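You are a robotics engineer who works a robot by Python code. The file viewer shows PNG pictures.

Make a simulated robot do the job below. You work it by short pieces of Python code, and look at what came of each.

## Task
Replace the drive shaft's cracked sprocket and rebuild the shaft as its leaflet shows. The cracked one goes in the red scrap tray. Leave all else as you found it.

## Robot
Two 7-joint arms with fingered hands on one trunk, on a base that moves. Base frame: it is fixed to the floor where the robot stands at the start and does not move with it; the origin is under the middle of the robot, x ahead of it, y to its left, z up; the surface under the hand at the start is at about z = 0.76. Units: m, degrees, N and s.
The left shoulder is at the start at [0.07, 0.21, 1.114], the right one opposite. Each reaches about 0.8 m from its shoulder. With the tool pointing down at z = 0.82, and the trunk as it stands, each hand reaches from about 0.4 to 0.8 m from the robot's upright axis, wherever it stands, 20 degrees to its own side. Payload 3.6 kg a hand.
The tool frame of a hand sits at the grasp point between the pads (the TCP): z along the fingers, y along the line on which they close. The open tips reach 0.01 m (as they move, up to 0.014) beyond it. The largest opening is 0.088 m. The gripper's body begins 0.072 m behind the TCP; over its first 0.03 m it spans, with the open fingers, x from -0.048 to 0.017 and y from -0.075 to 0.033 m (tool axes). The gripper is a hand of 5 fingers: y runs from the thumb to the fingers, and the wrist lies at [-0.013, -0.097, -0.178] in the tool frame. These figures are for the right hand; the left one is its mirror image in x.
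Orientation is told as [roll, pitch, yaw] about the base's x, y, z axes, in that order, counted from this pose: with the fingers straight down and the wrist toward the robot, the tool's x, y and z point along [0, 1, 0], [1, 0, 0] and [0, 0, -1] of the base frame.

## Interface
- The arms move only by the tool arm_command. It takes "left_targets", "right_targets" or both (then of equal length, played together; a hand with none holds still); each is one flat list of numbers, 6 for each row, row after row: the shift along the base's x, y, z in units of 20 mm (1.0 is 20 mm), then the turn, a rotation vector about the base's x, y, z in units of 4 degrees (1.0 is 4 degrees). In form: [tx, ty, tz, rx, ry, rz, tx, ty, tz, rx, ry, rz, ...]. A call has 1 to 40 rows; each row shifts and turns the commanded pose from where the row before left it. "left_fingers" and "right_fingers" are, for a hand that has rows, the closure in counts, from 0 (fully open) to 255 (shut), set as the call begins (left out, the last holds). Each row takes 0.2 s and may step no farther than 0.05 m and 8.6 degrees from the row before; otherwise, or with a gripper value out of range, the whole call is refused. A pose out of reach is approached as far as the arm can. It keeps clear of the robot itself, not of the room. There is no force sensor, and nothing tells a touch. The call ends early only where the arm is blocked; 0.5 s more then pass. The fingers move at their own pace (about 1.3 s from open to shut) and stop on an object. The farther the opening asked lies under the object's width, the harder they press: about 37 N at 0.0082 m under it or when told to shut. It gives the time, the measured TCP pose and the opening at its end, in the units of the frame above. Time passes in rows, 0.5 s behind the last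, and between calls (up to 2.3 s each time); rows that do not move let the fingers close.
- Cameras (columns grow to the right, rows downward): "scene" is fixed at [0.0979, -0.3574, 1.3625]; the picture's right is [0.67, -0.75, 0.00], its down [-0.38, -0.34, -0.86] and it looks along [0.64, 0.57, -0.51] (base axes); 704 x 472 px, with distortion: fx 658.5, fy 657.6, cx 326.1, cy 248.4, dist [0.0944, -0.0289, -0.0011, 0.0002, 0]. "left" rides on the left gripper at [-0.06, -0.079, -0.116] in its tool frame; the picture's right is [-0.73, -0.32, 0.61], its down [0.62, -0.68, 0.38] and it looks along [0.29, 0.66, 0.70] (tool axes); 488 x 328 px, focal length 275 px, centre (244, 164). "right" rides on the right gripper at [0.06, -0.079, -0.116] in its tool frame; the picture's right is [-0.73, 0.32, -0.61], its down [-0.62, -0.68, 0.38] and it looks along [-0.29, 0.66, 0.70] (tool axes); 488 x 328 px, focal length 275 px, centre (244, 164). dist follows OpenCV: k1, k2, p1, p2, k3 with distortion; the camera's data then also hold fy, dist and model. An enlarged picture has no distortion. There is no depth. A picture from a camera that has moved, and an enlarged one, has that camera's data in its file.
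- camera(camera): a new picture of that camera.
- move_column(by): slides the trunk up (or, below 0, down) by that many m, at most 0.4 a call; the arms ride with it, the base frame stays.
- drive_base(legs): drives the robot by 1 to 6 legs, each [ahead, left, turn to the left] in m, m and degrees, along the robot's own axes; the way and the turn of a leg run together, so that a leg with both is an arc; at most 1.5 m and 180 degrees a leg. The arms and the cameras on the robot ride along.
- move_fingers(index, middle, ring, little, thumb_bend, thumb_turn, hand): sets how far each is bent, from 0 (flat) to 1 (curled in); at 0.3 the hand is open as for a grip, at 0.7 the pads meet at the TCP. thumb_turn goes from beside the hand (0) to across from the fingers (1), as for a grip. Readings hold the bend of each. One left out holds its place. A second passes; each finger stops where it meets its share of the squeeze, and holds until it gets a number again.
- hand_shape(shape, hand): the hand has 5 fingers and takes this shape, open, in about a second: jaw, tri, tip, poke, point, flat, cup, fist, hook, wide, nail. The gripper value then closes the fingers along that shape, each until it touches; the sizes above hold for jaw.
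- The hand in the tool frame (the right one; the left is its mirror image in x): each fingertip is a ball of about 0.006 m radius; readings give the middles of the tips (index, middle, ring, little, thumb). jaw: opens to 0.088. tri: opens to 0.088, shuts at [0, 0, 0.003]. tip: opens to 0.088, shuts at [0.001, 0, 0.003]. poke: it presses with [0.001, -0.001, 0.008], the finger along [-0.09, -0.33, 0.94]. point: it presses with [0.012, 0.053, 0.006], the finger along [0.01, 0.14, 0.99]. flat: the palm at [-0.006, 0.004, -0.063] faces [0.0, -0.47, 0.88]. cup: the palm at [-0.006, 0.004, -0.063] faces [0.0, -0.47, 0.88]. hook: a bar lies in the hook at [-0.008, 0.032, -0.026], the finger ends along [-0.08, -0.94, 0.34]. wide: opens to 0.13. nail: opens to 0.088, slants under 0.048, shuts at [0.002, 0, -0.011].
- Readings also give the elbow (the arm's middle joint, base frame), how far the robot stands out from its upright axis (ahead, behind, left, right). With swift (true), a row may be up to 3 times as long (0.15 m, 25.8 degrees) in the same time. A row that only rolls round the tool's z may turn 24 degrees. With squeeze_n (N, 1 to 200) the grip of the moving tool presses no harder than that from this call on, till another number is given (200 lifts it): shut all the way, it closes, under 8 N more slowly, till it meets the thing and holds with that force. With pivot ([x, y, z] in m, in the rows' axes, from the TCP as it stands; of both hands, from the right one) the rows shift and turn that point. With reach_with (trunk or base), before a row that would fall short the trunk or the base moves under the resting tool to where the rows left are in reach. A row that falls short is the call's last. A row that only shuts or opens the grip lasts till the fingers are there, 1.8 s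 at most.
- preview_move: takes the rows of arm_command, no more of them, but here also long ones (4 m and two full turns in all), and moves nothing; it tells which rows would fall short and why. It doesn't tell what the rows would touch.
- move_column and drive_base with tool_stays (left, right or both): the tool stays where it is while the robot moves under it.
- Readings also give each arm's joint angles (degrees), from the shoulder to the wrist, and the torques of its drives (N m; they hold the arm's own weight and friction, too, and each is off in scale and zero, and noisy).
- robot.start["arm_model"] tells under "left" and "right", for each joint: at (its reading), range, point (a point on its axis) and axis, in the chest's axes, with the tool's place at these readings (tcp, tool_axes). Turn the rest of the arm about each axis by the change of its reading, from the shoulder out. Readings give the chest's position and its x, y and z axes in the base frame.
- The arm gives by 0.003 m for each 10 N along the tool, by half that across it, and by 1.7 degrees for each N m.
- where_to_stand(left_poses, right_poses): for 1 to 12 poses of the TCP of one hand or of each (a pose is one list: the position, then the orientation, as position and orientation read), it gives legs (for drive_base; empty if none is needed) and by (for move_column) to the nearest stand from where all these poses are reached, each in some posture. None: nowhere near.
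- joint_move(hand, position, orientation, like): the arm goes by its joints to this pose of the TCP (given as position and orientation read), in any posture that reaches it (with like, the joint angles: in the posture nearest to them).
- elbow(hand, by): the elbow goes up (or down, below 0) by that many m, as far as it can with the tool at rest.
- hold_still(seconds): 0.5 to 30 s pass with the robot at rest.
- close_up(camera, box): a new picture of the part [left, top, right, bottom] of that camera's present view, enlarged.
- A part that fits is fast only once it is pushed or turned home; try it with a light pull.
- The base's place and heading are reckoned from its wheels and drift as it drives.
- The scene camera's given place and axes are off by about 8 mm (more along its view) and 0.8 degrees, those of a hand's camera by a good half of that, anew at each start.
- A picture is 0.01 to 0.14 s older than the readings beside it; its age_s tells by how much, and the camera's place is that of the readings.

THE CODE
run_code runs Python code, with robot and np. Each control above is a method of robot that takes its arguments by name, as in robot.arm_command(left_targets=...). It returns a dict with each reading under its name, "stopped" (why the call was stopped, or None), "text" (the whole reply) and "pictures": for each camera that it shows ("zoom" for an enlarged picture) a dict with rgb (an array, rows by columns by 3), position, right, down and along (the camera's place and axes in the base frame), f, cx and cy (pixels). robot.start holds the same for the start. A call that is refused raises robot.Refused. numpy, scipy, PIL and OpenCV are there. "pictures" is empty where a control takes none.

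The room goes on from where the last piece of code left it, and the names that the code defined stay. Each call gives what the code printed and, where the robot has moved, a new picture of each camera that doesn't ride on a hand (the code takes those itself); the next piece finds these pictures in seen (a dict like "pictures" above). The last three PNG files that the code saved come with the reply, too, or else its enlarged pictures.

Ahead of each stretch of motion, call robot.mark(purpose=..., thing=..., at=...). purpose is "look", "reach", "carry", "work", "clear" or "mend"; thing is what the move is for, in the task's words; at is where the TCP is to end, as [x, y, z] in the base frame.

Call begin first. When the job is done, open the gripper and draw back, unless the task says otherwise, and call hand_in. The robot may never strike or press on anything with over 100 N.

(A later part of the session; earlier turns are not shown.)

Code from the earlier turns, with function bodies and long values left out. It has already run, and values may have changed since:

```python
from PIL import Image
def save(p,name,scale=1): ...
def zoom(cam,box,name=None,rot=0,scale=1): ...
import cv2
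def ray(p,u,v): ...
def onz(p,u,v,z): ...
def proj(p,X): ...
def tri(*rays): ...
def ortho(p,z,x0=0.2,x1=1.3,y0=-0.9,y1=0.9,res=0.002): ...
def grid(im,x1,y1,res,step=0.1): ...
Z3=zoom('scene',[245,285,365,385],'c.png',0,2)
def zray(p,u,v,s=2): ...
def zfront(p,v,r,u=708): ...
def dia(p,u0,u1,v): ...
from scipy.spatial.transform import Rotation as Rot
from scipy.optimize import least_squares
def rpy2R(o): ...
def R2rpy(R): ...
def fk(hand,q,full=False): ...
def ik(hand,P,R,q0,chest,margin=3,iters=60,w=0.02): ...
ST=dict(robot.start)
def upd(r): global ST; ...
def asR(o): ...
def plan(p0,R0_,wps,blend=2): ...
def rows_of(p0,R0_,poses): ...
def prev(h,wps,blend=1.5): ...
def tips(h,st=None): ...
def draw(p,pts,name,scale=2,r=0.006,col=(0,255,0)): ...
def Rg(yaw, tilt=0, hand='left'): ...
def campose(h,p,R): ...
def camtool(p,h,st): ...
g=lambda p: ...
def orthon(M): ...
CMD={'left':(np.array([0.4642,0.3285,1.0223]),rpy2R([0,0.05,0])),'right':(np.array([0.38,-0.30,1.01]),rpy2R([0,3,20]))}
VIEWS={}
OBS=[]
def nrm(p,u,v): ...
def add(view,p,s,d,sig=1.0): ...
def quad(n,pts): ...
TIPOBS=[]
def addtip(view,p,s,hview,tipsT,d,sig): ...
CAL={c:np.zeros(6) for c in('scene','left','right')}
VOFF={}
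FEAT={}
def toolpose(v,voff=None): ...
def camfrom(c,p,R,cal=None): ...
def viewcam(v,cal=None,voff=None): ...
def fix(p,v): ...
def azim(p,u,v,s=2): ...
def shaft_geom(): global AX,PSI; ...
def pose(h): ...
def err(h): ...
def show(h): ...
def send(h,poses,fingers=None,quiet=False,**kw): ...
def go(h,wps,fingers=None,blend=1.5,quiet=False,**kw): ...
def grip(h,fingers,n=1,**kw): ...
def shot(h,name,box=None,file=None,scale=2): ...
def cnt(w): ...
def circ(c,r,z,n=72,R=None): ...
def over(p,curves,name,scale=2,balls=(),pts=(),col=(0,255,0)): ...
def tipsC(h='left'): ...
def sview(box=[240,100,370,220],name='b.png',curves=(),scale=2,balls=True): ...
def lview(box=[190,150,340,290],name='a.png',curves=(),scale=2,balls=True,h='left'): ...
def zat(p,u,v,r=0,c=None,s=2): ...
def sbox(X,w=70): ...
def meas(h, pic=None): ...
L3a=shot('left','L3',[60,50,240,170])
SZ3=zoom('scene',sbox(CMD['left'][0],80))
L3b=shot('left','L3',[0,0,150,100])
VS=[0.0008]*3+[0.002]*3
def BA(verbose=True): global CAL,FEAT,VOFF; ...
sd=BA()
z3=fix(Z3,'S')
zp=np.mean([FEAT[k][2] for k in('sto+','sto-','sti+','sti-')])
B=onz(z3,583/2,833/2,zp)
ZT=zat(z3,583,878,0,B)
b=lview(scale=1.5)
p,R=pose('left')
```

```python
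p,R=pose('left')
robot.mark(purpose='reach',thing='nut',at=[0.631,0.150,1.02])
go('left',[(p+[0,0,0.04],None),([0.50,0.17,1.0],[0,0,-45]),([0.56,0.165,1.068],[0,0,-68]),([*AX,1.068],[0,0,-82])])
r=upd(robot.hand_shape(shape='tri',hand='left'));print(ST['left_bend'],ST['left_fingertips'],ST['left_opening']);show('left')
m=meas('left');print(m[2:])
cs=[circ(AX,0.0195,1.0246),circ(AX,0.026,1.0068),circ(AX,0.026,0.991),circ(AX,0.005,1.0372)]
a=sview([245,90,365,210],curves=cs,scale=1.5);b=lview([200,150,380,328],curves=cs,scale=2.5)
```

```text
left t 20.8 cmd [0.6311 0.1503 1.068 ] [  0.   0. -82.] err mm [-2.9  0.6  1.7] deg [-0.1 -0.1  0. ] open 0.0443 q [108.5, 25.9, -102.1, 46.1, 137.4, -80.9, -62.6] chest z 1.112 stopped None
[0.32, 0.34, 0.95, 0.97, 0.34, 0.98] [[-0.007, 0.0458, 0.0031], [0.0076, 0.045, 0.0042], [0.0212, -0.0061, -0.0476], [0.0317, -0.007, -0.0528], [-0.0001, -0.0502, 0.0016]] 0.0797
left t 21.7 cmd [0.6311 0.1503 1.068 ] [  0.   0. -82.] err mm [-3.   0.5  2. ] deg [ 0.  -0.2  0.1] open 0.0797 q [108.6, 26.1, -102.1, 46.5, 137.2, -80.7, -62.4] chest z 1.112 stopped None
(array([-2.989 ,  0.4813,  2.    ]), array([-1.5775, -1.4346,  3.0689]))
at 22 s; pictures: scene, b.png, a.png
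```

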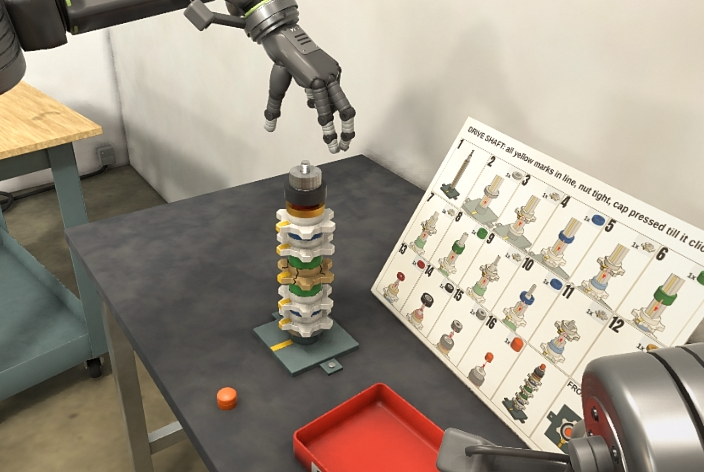

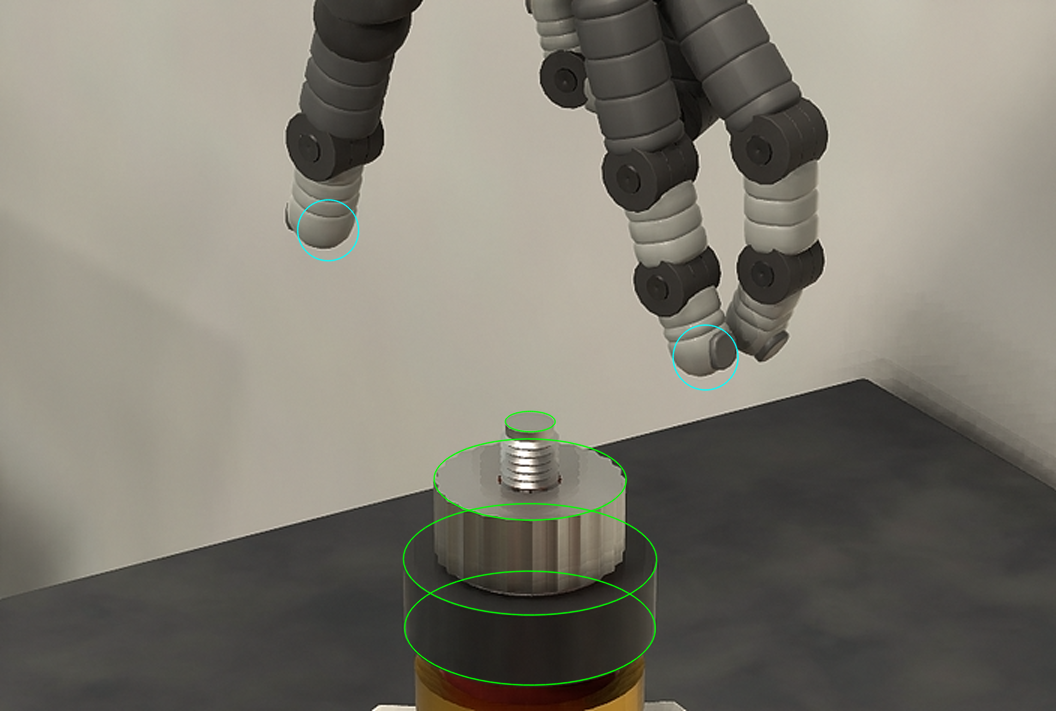

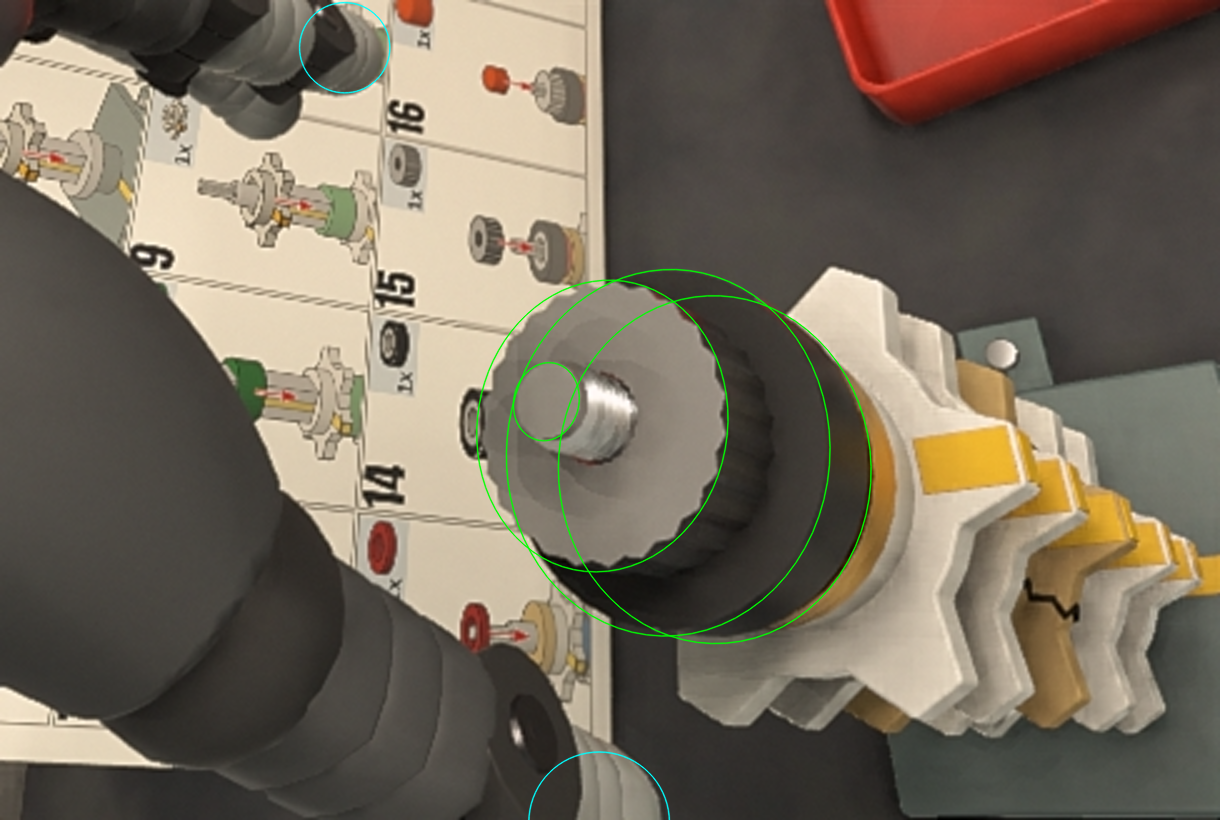

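```python
NB=[278,140,334,200]
N0=fix(zoom('scene',NB),'S')
go('left',[([AX[0]+0.0015,AX[1],1.019],None,0.02)],fingers=95)
grip('left',255,squeeze_n=25)
print(ST['left_fingertips'],meas('left')[2:],ST['left_joint torques'])
a=sview([265,120,350,200],curves=cs,scale=1.5);b=lview([190,150,340,290],curves=cs,scale=2)
```

```text
left t 23.4 cmd [0.6326 0.1503 1.019 ] [  0.   0. -82.] err mm [-2.  -0.3  0.8] deg [0.1 0.  0.2] open 0.0555 q [104.6, 28.2, -103.7, 51.2, 136.7, -74.8, -63.8] chest z 1.1122 stopped None
left t 25.5 cmd [0.6326 0.1503 1.019 ] [  0.   0. -82.] err mm [-1.7 -0.2  0.7] deg [0.2 0.  0.1] open 0.027 q [104.6, 28.2, -103.7, 51.3, 136.7, -74.8, -63.6] chest z 1.1122 stopped None
[[-0.0067, 0.0211, 0.0027], [0.0092, 0.0196, 0.003], [0.0215, -0.0065, -0.0508], [0.0305, -0.0067, -0.0573], [0.0001, -0.0206, 0.0021]] (array([-1.689 , -0.2187,  0.7   ]), array([-0.9646, -0.6234,  0.6667])) [15.73, -0.26, 5.05, -0.21, 0.55, 0.03, -0.09]
at 25 s; pictures: scene, b.png, a.png
```

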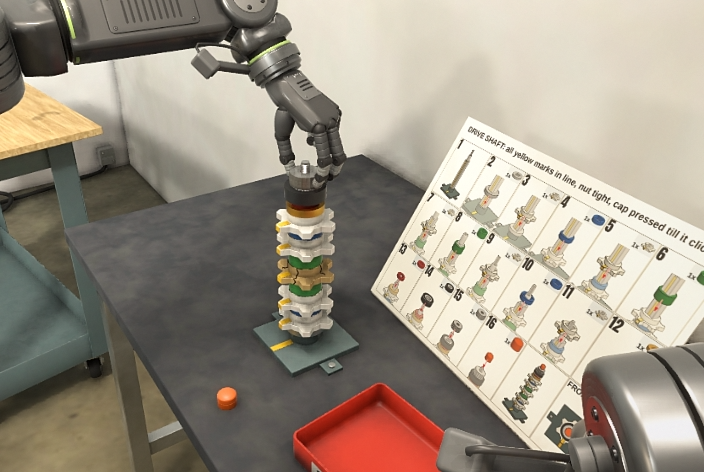

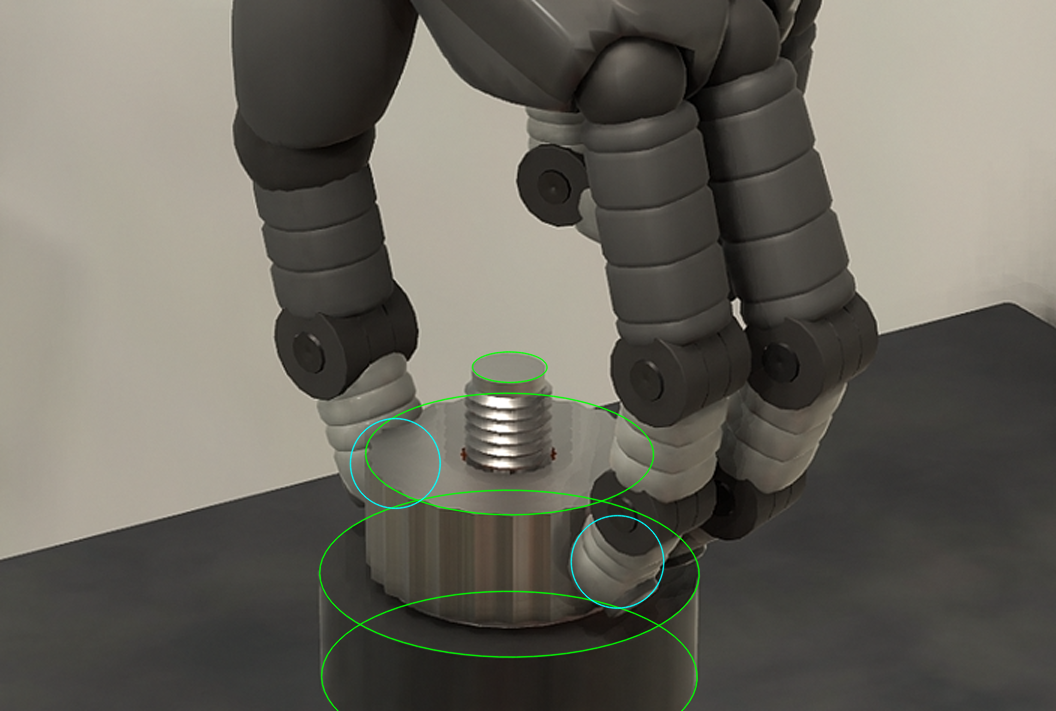

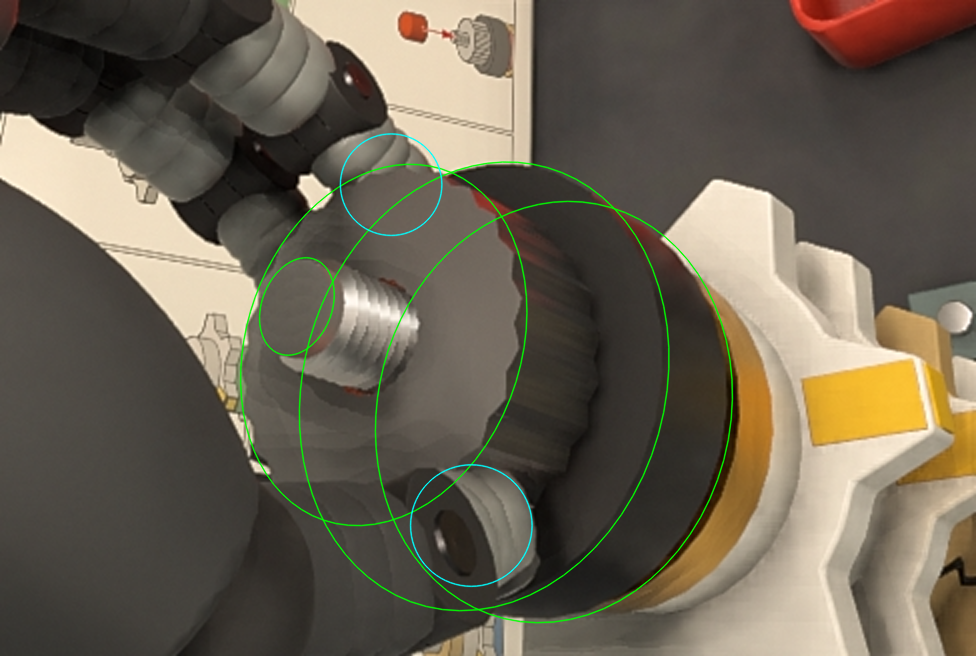

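```python
def yaw_of(h='left'): return R2rpy(CMD[h][1])[2]
def nutxy(yaw): return np.array([AX[0]+np.interp(yaw,[-82,-15,62],[0.0015,0.001,0.001]),AX[1]])
def stroke(y1,z1,step=14,fingers=None,quiet=True,pre=0,**kw):
    p,R=pose('left');y0=yaw_of();n=int(np.ceil(abs(y1-y0)/step))+1
    s=np.r_[0.5,np.ones(n-2),0.5];s=np.cumsum(s)/s.sum()
    poses=[(p,R)]*pre+[(np.r_[nutxy(y0+(y1-y0)*t),p[2]+(z1-p[2])*t],rpy2R([0,0,y0+(y1-y0)*t])) for t in s]
    return send('left',poses,fingers,quiet,**kw)
robot.mark(purpose='work',thing='nut',at=[0.631,0.150,1.02])
try:
    stroke(62,1.020,step=8,quiet=False)
except Exception as e: print(repr(e))
print(ST['left_fingertips'],meas('left')[2:],ST['left_joint torques'])
a=sview([265,120,350,200],curves=cs,scale=1.5);b=lview([190,150,340,290],curves=cs,scale=2)
```

```text
left t 30.0 cmd [0.6321 0.1503 1.02  ] [ 0.  0. 62.] err mm [-4.   0.8  1.6] deg [-0.   0.1 -0. ] open 0.0237 q [124.5, 7.3, -137.6, 68.8, 103.1, -80.7, 108.7] chest z 1.1133 stopped None
[[-0.0063, 0.0203, 0.0039], [0.0077, 0.0165, 0.0031], [0.0211, -0.0031, -0.0544], [0.0312, -0.0051, -0.0591], [0.0032, -0.0206, 0.0027]] (array([-3.989 ,  0.7813,  1.6   ]), array([-3.9661, -0.7448,  0.2356])) [18.01, -0.03, 3.99, -6.26, -2.1, 2.19, 0.5]
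at 30 s; pictures: scene, b.png, a.png
```

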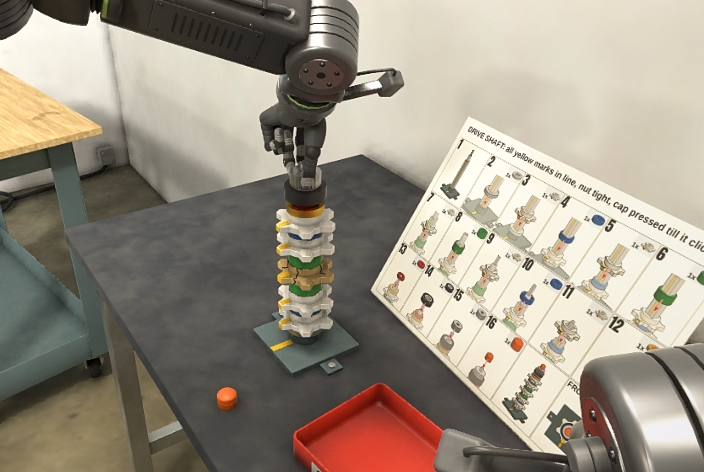

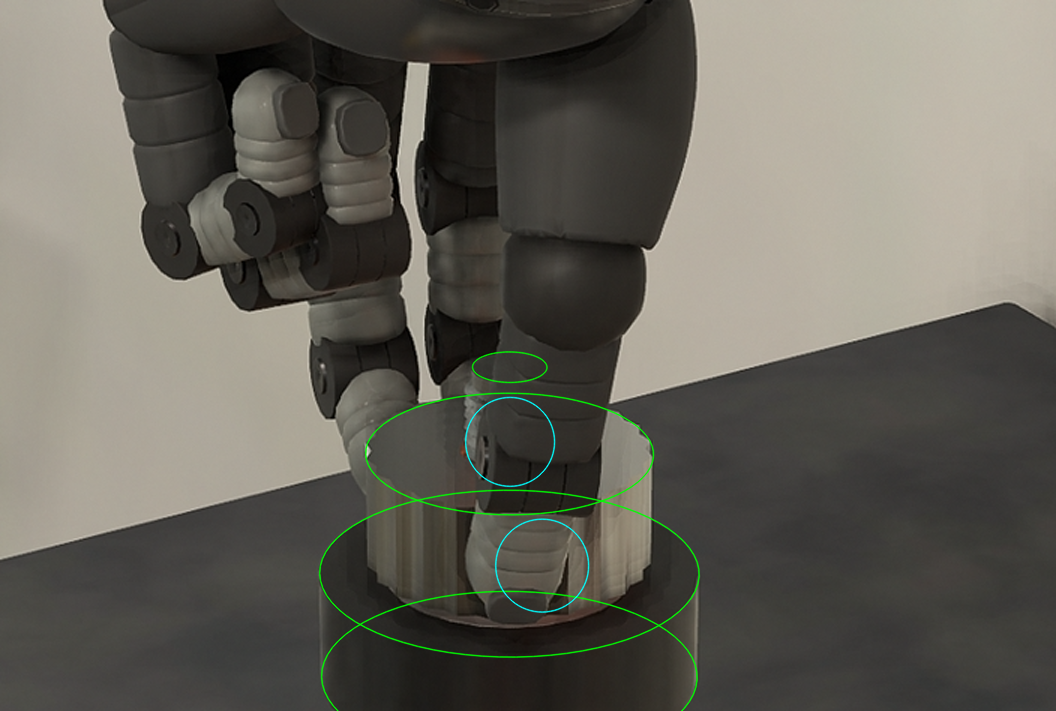

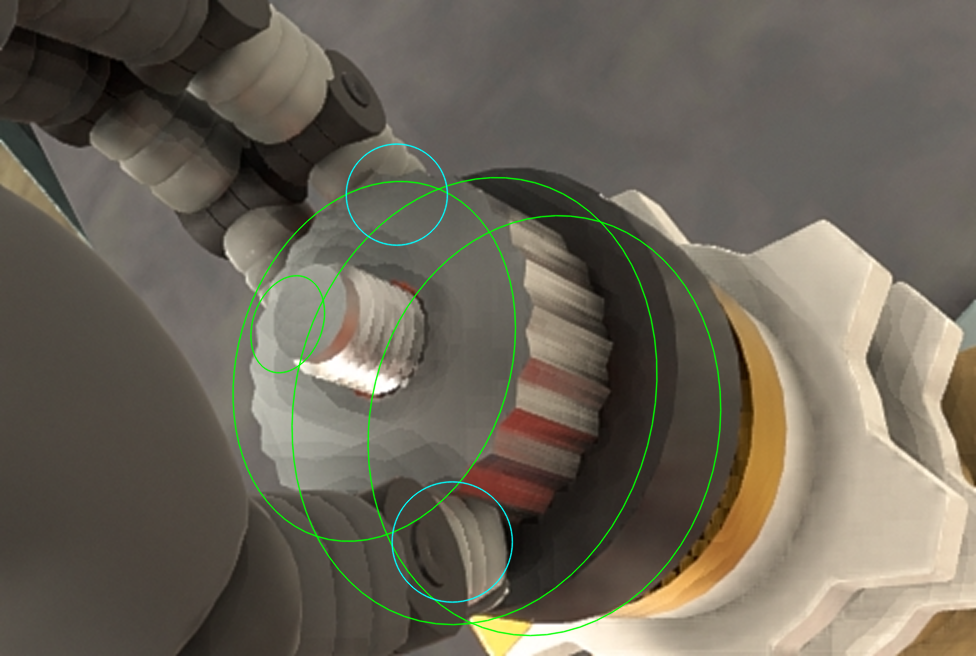

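```python
N1=fix(zoom('scene',NB),'S')
A=np.asarray(N0['rgb']);B=np.asarray(N1['rgb']);print(N0['f'])
Image.fromarray(np.vstack([A[120:440,150:560],B[120:440,150:560]]).astype(np.uint8)).resize((1025,1600),Image.LANCZOS).save('a.png')
print(ST['left_bend'])
```

```text
5216.1
[0.58, 0.6, 1.0, 1.0, 0.6, 1.0]
at 30 s; pictures: a.png
```

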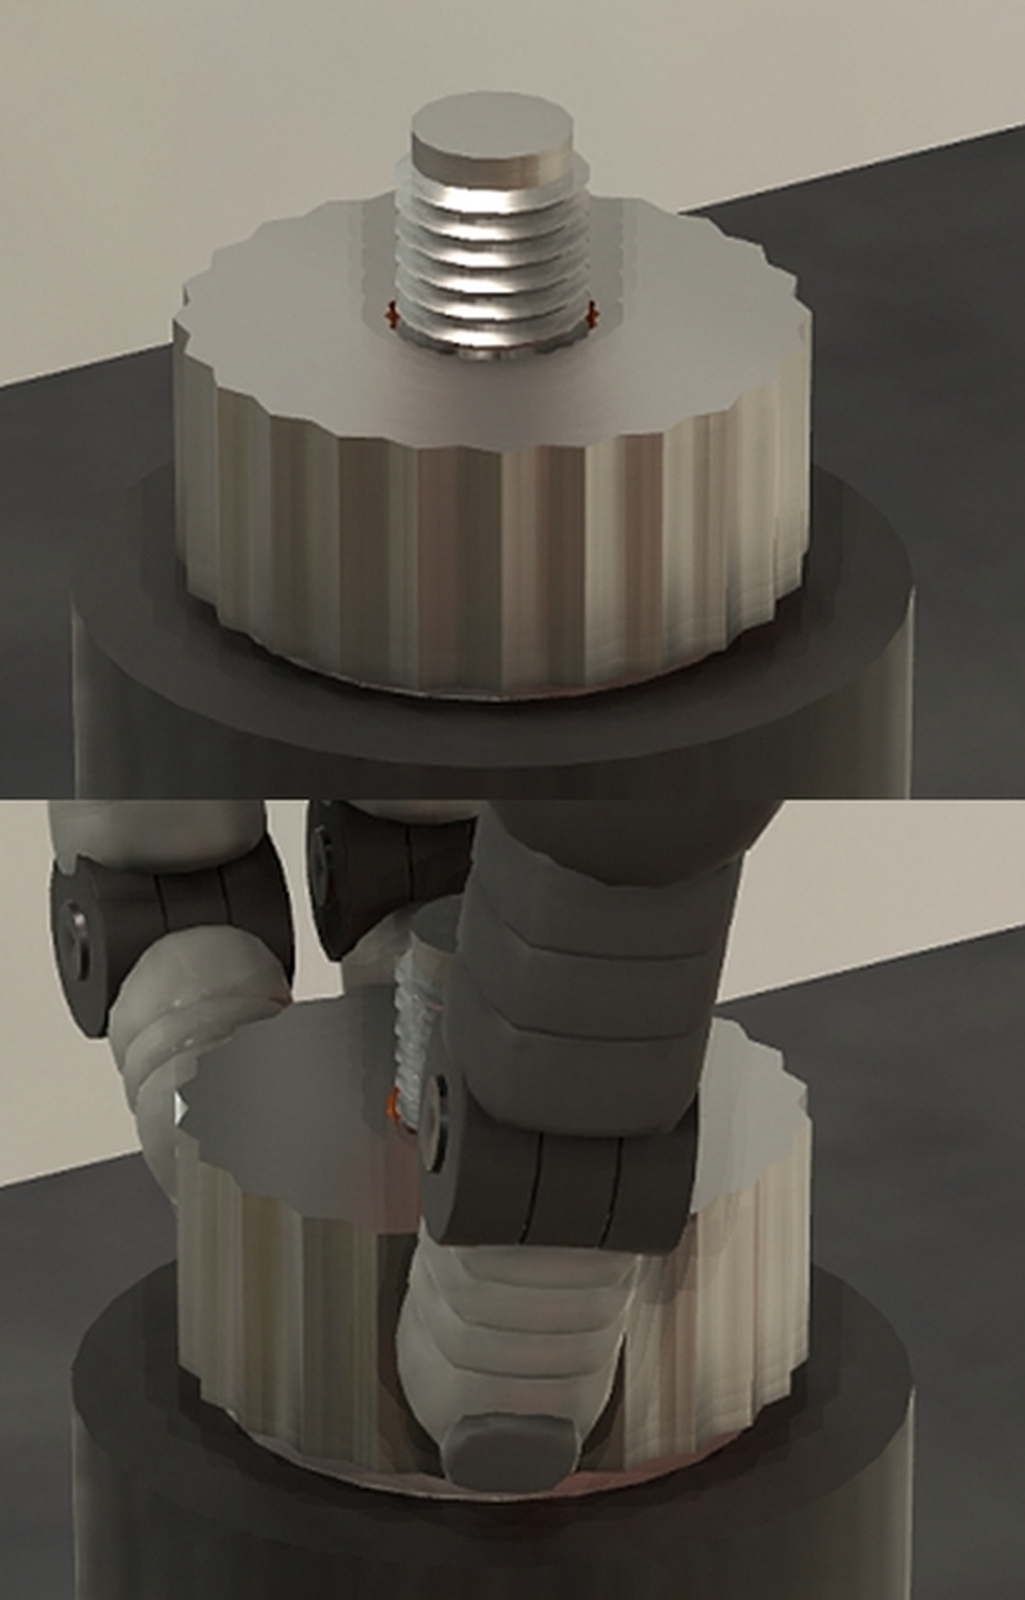

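```python
def nut_rise(p=None):
    # height of the nut's outline at its left and right edge against the first picture
    p=p or fix(zoom('scene',NB),'S');return p
grip('left',110);print(ST['left_joint torques'])
stroke(-80,1.0200,step=20,quiet=False)
grip('left',255,squeeze_n=14)
stroke(56,1.0225,step=16,quiet=False)
print(ST['left_fingertips'],meas('left')[2:],ST['left_joint torques'])
N2=fix(zoom('scene',NB),'S')
def cmpn(*ps,name='a.png'):
    Image.fromarray(np.hstack([np.asarray(p['rgb'])[60:440,170:540] for p in ps]).astype(np.uint8)).resize((int(370*len(ps)*1.4),int(380*1.4)),Image.LANCZOS).save(name)
cmpn(N0,N1,N2)
```

```text
left t 31.6 cmd [0.6321 0.1503 1.02  ] [ 0.  0. 62.] err mm [-1.8 -1.7  0.9] deg [ 0.1  0.2 -0. ] open 0.05 q [124.5, 7.1, -137.5, 68.4, 103.1, -80.9, 108.5] chest z 1.1137 stopped None
[14.58, 0.76, 3.06, -3.02, -0.49, -0.17, -0.07]
left t 34.1 cmd [0.6326 0.1503 1.02  ] [  0.   0. -80.] err mm [-2.  -1.7  0.7] deg [-0.3 -0.1  0.1] open 0.05 q [100.4, 29.6, -94.4, 53.0, 128.2, -75.6, -59.1] chest z 1.1184 stopped None
left t 35.6 cmd [0.6326 0.1503 1.02  ] [  0.   0. -80.] err mm [-2.1 -1.3  0.8] deg [-0.2 -0.   0.2] open 0.0296 q [100.5, 29.8, -94.4, 53.3, 128.0, -75.5, -58.8] chest z 1.1184 stopped None
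left t 38.2 cmd [0.6321 0.1503 1.0225] [ 0.  0. 56.] err mm [-2.7  0.6 -0.1] deg [-0.1 -0.2 -0.2] open 0.0275 q [123.7, 11.5, -132.2, 72.4, 96.5, -80.6, 106.1] chest z 1.1136 stopped None
[[-0.0081, 0.0188, 0.0021], [0.0078, 0.0184, 0.0025], [0.0206, -0.0042, -0.0548], [0.0318, -0.0049, -0.0594], [0.0019, -0.0218, 0.0019]] (array([-2.689 ,  0.5813, -0.1   ]), array([-2.5665, -0.4588,  0.3656])) [16.57, 0.13, 4.42, -4.38, -1.22, 0.51, 0.17]
at 38 s; pictures: scene, a.png
```

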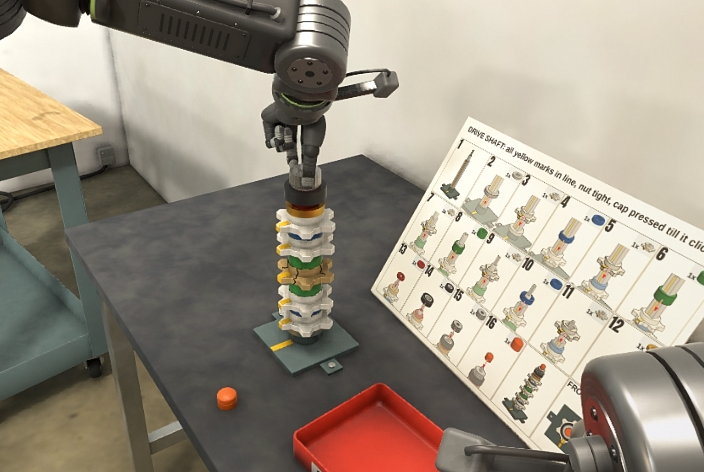

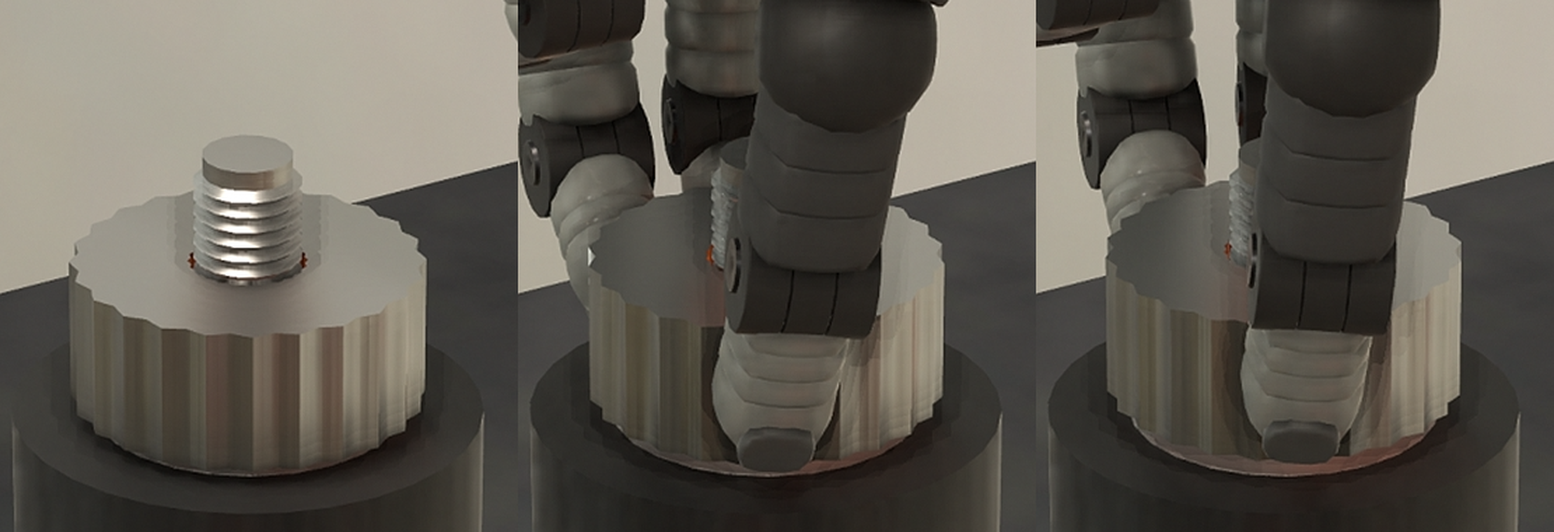

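```python
def nut_h(p=None):
    p=p or fix(zoom('scene',NB),'S')
    g=cv2.cvtColor(np.asarray(p['rgb']).astype(np.uint8),cv2.COLOR_RGB2GRAY).astype(float)
    col=g[:,440:462].mean(1);col=np.convolve(col,np.ones(3)/3,'same');d=col[:-3]-col[3:]
    i=200+np.argmax(d[200:420]);return i+1.5,p
print([nut_h(p)[0] for p in (N0,N1,N2)])
H0=nut_h(N0)[0];PXMM=N0['f']/0.815*0.001*np.cos(np.radians(25.5));print(PXMM)
rise=(H0-nut_h(N2)[0])/PXMM/1000;TURN=144+136;ims=[]
def unscrew_once():
    global rise,TURN
    zg=1.0195+rise
    stroke(-80,zg,step=20,fingers=110,pre=1)
    stroke(56,zg+0.0025,step=16,fingers=255,pre=1)
    TURN+=136
    h,p=nut_h();new=(H0-h)/PXMM/1000;print('t',ST['t'],'turn',TURN,'rise %.2f step %.2f'%(new*1000,(new-rise)*1000),'open',ST['left_opening'],err('left')[0].round(1),ST['left_joint torques'])
    d=new-rise;rise=new;ims.append(p);return d
for i in range(3):
    d=unscrew_once()
    if d>0.0014 or d<0.0001:break
cmpn(*ims[-3:])
```

```text
[np.float64(369.5), np.float64(360.5), np.float64(357.5)]
5.776656566499765
t 45.1 turn 416 rise 2.25 step 0.17 open 0.0256 [-3.9  0.7 -1.1] [16.86, 0.08, 4.35, -5.24, -1.64, 0.89, 0.26]
t 52.4 turn 552 rise 2.77 step 0.52 open 0.0255 [-3.   0.5  0.2] [17.93, -0.44, 5.2, -4.95, -1.39, 1.11, 0.25]
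t 59.7 turn 688 rise 3.46 step 0.69 open 0.0268 [-2.2  0.1 -0.4] [17.52, -0.56, 5.19, -4.91, -1.46, 1.07, 0.27]
at 60 s; pictures: scene, a.png
```

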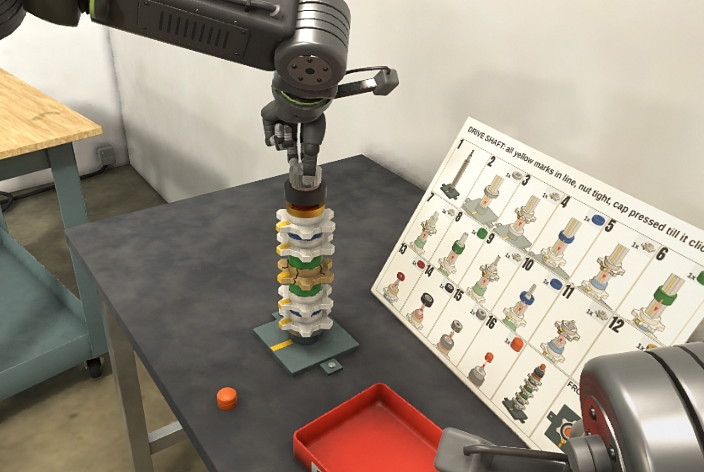

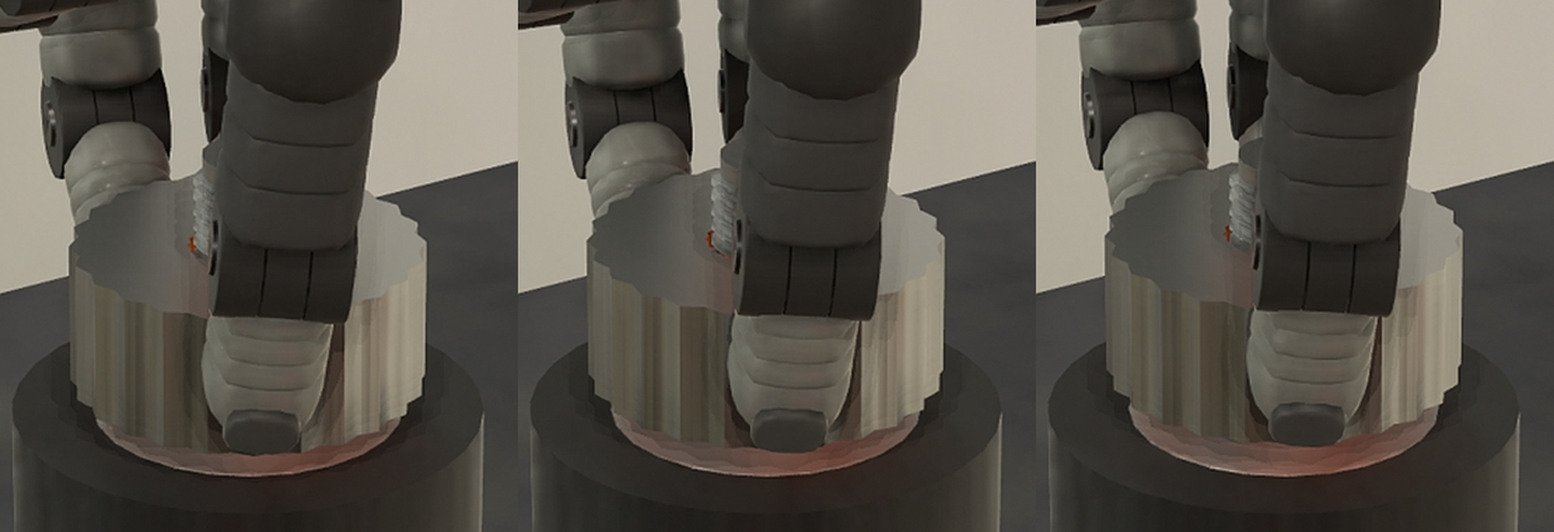

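```python
def nutxy(yaw): return np.array([AX[0]+0.002,AX[1]+0.0012])
for i in range(4):
    d=unscrew_once()
    if d>0.0015:break
cmpn(*ims[-3:])
```

```text
t 67.5 turn 824 rise 3.98 step 0.52 open 0.0263 [-4.2 -0.2  0.4] [18.8, 0.6, 4.37, -5.92, -1.95, 0.81, 0.3]
t 74.9 turn 960 rise 4.85 step 0.87 open 0.0259 [-4.1 -1.  -0.7] [16.54, -0.18, 4.5, -4.6, -1.26, 0.79, 0.21]
t 82.5 turn 1096 rise 5.37 step 0.52 open 0.0265 [-4.1 -0.7  0.3] [18.72, 0.4, 4.58, -5.81, -1.92, 0.94, 0.3]
t 90.2 turn 1232 rise 5.89 step 0.52 open 0.0269 [-3.1  0.4  1. ] [17.39, 0.65, 4.19, -5.91, -1.98, 1.11, 0.33]
at 90 s; pictures: scene, a.png
```

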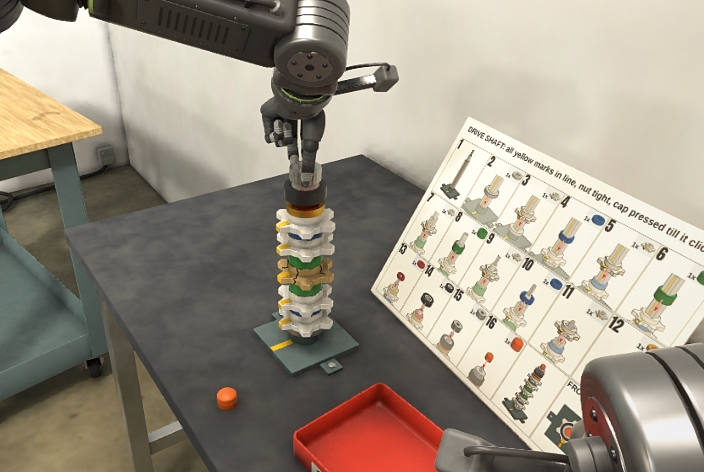

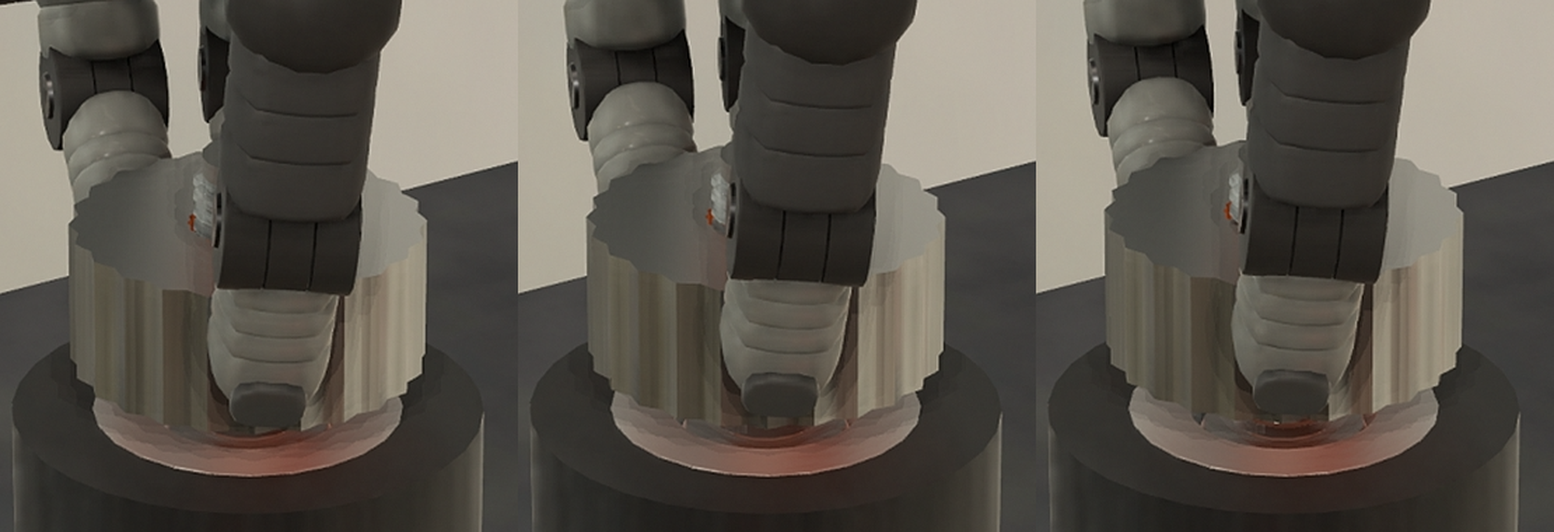

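```python
RP=Rot.from_euler('z',-15,degrees=True).as_matrix()@rpy2R([0,-17,0])
tip0=np.array([-0.012,0.052,0.0])
def tcp_for(tipw,R,t): return np.array(tipw)-R@np.array(t)
robot.mark(purpose='reach',thing='nut',at=list(tcp_for([AX[0]-0.015,AX[1],1.037],RP,tip0).round(3)))
p,R=pose('left')
tgt=tcp_for([AX[0]-0.015,AX[1],1.075],RP,tip0);print(tgt)
poses=[(p,R)]+plan(p,R,[(p+[0,0,0.035],[0,0,40],0.02),(tgt,RP,0.03,8)])
send('left',poses,fingers=90)
r=upd(robot.hand_shape(shape='point',hand='left'));print(ST['left_bend'],ST['left_fingertips']);show('left')
print(tipsC()-np.r_[AX,0],meas('left')[2:])
a=sview([225,80,365,210],curves=[circ(AX,0.0195,1.0246+rise)],scale=2)
```

```text
[0.5712 0.1748 1.0598]
left t 94.4 cmd [0.5712 0.1748 1.0598] [  0. -17. -15.] err mm [-3.5 -2.8  2.4] deg [ 0.2  0.  -0. ] open 0.0572 q [130.9, 52.8, -123.1, 114.9, 66.0, -44.7, 61.1] chest z 1.1124 stopped None
[0.24, 0.96, 0.97, 0.96, 0.96, 0.59] [[-0.0124, 0.0574, -0.0027], [0.0091, -0.0066, -0.0436], [0.021, -0.0084, -0.0486], [0.0308, -0.0088, -0.0509], [-0.0162, 0.0282, -0.0224]]
left t 96.0 cmd [0.5712 0.1748 1.0598] [  0. -17. -15.] err mm [-3.5 -2.7  2.5] deg [ 0.2  0.  -0. ] open 0.0002 q [130.9, 52.8, -123.1, 114.9, 66.1, -44.7, 61.1] chest z 1.1124 stopped None
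[[-0.0109 -0.0015  1.0792]
 [-0.076   0.0382  1.0996]
 [-0.076   0.0505  1.1038]
 [-0.0745  0.0602  1.1059]
 [-0.0444  0.0035  1.0895]] (array([-3.4615, -2.6804,  2.5033]), array([-2.6803, -1.9381,  1.7396]))
at 96 s; pictures: scene, b.png
```

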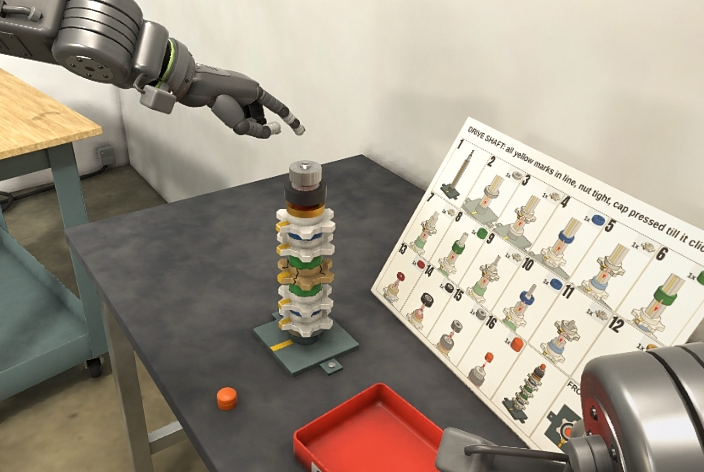

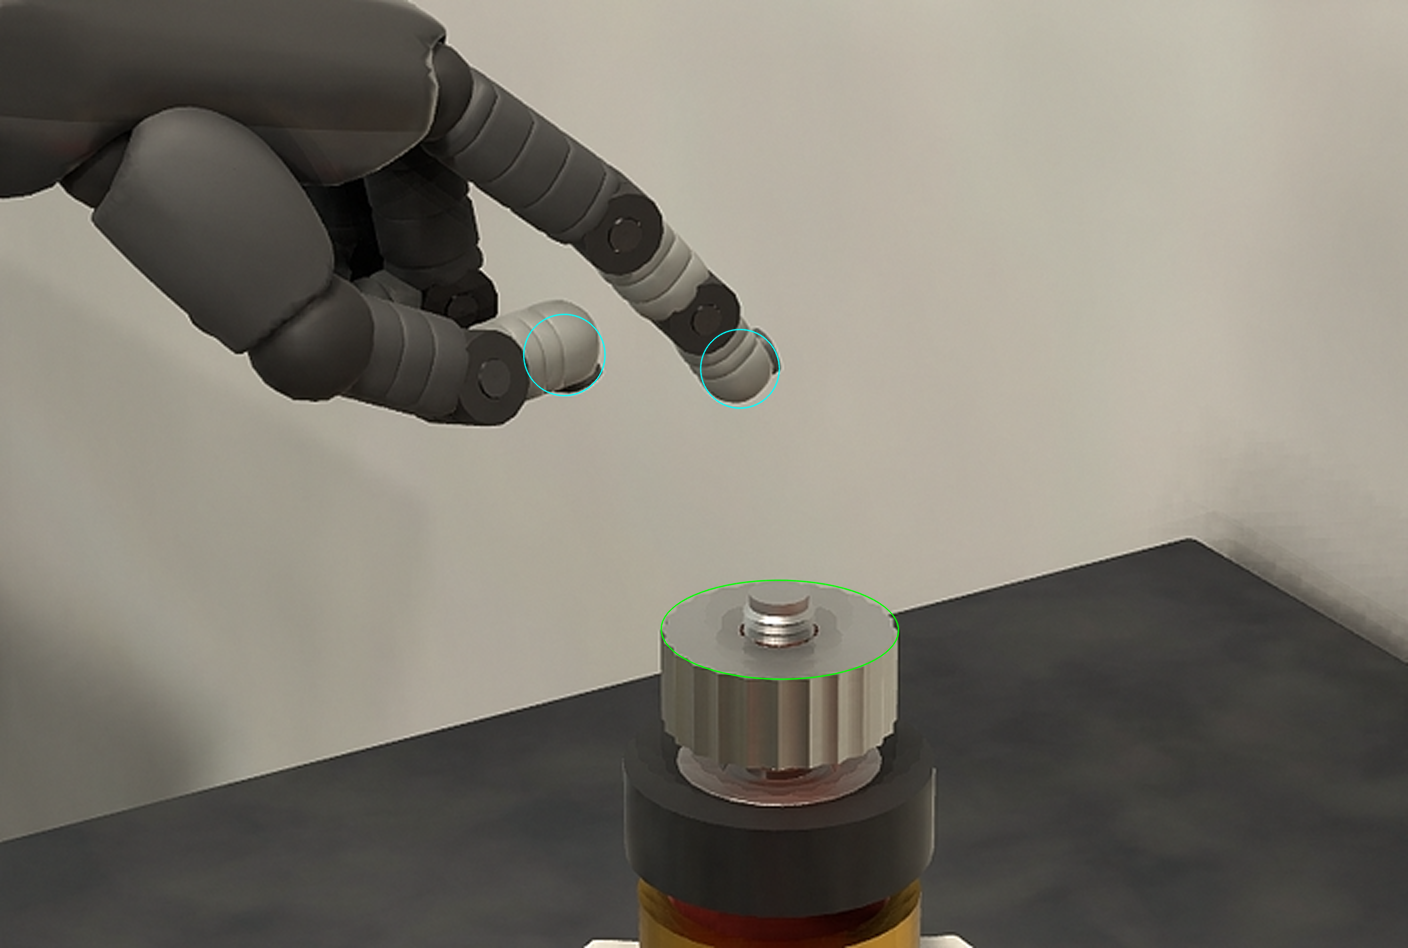

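```python
def force(h,tau0,tau1=None):
    q=ST[h+'_joint angles'];p,R,pts,axs=fk(h,q,True)
    J=np.cross(axs,p-pts);d=np.array(tau1 if tau1 is not None else ST[h+'_joint torques'])-np.array(tau0)
    w=np.array([1,1,1,1.3,3,3,5.])
    return np.linalg.lstsq(J*w[:,None],d*w,rcond=None)[0].round(1)   # force the hand exerts
RP=Rot.from_euler('z',-15,degrees=True).as_matrix()@rpy2R([0,-6,0])
TIP=np.array([-0.0124,0.0570,-0.0025]);BIAS=np.array([-0.0028,-0.002,0.0015])
def stir_pose(ang,zc,r=0.0155): return (tcp_for([AX[0]+r*np.cos(ang),AX[1]+r*np.sin(ang),zc],RP,TIP)-BIAS,RP)
ztop=1.0246+rise;ANG=np.radians(195)
go('left',[(stir_pose(ANG,ztop+0.010)[0],RP,0.02,5)]);tau0=ST['left_joint torques'];print(meas('left')[2:])
go('left',[(stir_pose(ANG,ztop+0.0025)[0],RP,0.005)],blend=0.5);print(force('left',tau0),meas('left')[2:],ST['left_fingertips'][0])
cs=[circ(AX,0.0195,ztop),circ(AX,0.005,1.0372)]
a=sview([265,130,345,190],curves=cs,scale=1.5);b=lview([170,90,320,230],curves=cs)
```

```text
left t 97.4 cmd [0.5676 0.1749 1.0305] [ -0.  -6. -15.] err mm [-1.3 -0.6  1.8] deg [ 0.  0. -0.] open 0.0002 q [128.8, 48.6, -123.6, 109.1, 79.7, -47.9, 51.4] chest z 1.1124 stopped None
(array([-1.3228, -0.5888,  1.7587]), array([-1.4413, -1.0341,  2.2258]))
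left t 98.1 cmd [0.5676 0.1749 1.023 ] [  0.  -6. -15.] err mm [-2.8 -0.8  4.3] deg [-0.1 -0.2  0. ] open 0.0002 q [128.1, 48.7, -123.7, 109.3, 78.5, -47.3, 52.1] chest z 1.1126 stopped None
[ 0.6 -0.4 -5.3] (array([-2.8228, -0.7888,  4.2587]), array([-3.1646, -0.1904,  4.5083])) [-0.0111, 0.0546, -0.0007]
at 98 s; pictures: scene, b.png, a.png
```

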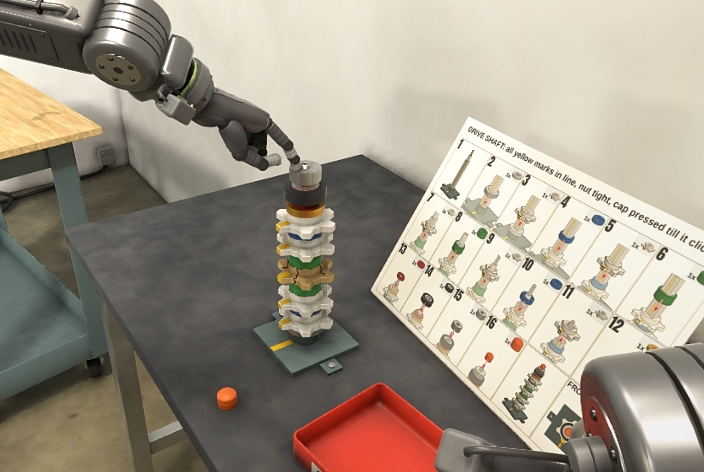

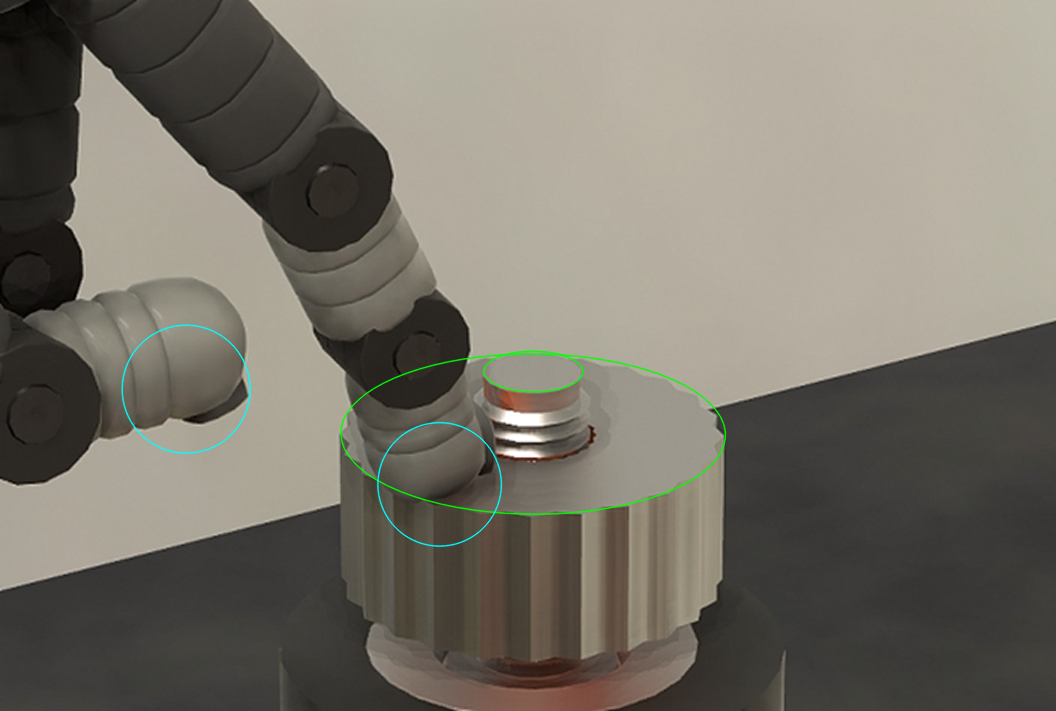

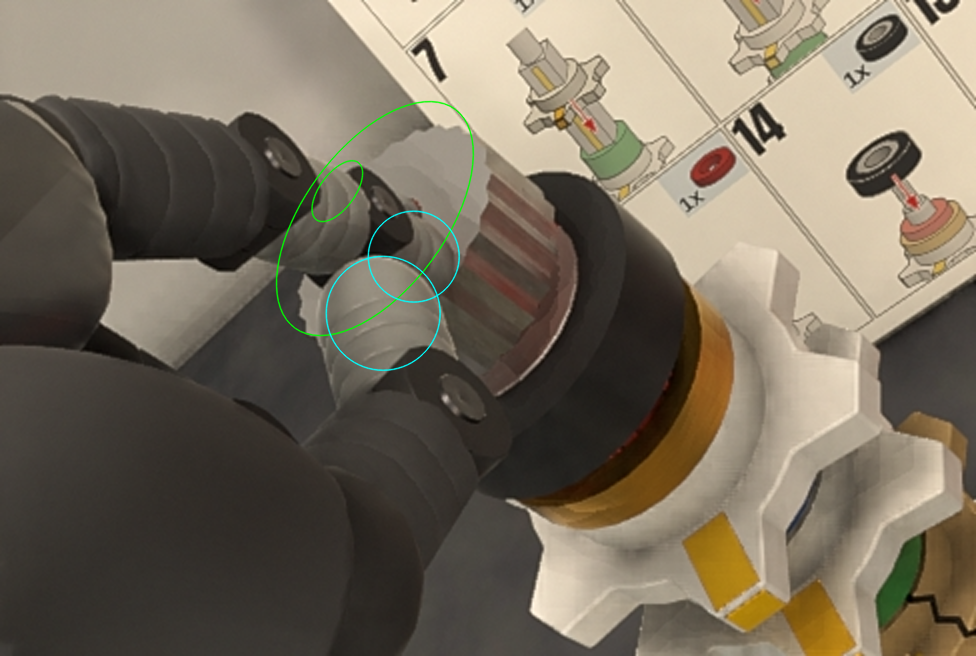

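```python
TIP=np.array([-0.0115,0.0547,-0.0007]);BIAS=np.array([-0.0023,-0.0008,0.002])
cur=CMD['left'][0]+BIAS+RP@TIP;print(cur-np.r_[AX,ztop]);DEP=cur[2]-ztop
ANG=np.arctan2(*(cur[:2]-AX)[1::-1])
def nut_top(z0=None):
    # fit the nut's height by its right-hand outline in the scene picture
    p=fix(zoom('scene',[278,125,334,185]),'S');g=cv2.cvtColor(np.asarray(p['rgb']).astype(np.uint8),cv2.COLOR_RGB2GRAY).astype(np.float32)
    return p
def stir(turns,sgn,n=12,r=0.016,follow=0.00165,z0=None):
    global ANG
    N=int(round(turns*n));z=(CMD['left'][0]+BIAS+RP@TIP)[2];poses=[]
    for i in range(1,N+1):
        zz=(z if z0 is None else z+(z0-z)*min(1,i/3))+sgn*follow*i/n
        poses.append(stir_pose(ANG+sgn*2*np.pi*i/n,zz,r))
    ANG=ANG+sgn*2*np.pi*N/n
    p,R=pose('left');rows=rows_of(p,R,poses)
    for i in range(0,len(rows),240):
        r_=upd(robot.arm_command(left_targets=rows[i:i+240]));CMD['left']=poses[min(len(poses),(i+240)//6)-1]
        if r_['stopped']:print(r_['text']);raise RuntimeError('stopped')
    show('left');print('force',force('left',tau0),'tip',ST['left_fingertips'][0])
def ladder(zs,box=[265,125,345,185]):
    return sview(box,curves=[circ(AX,0.0195,z) for z in zs],scale=1.5,balls=False)
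robot.mark(purpose='work',thing='nut',at=list((CMD['left'][0]+[0,0,0.02]).round(3)))
stir(2,+1)
a=ladder([ztop+0.0033])
print((H0-nut_h()[0])/PXMM)
```

```text
[-0.0163 -0.0014  0.001 ]
left t 103.5 cmd [0.5679 0.1749 1.0263] [  0.  -6. -15.] err mm [-3.5 -5.1  0.6] deg [ 0.1 -0.  -1.4] open 0.0002 q [127.8, 48.7, -123.5, 109.2, 79.3, -46.9, 50.5] chest z 1.1127 stopped None
force [ 2.3 10.1 -0.1] tip [-0.0092, 0.0602, -0.0031]
7.443752195580995
at 103 s; pictures: scene, b.png
```

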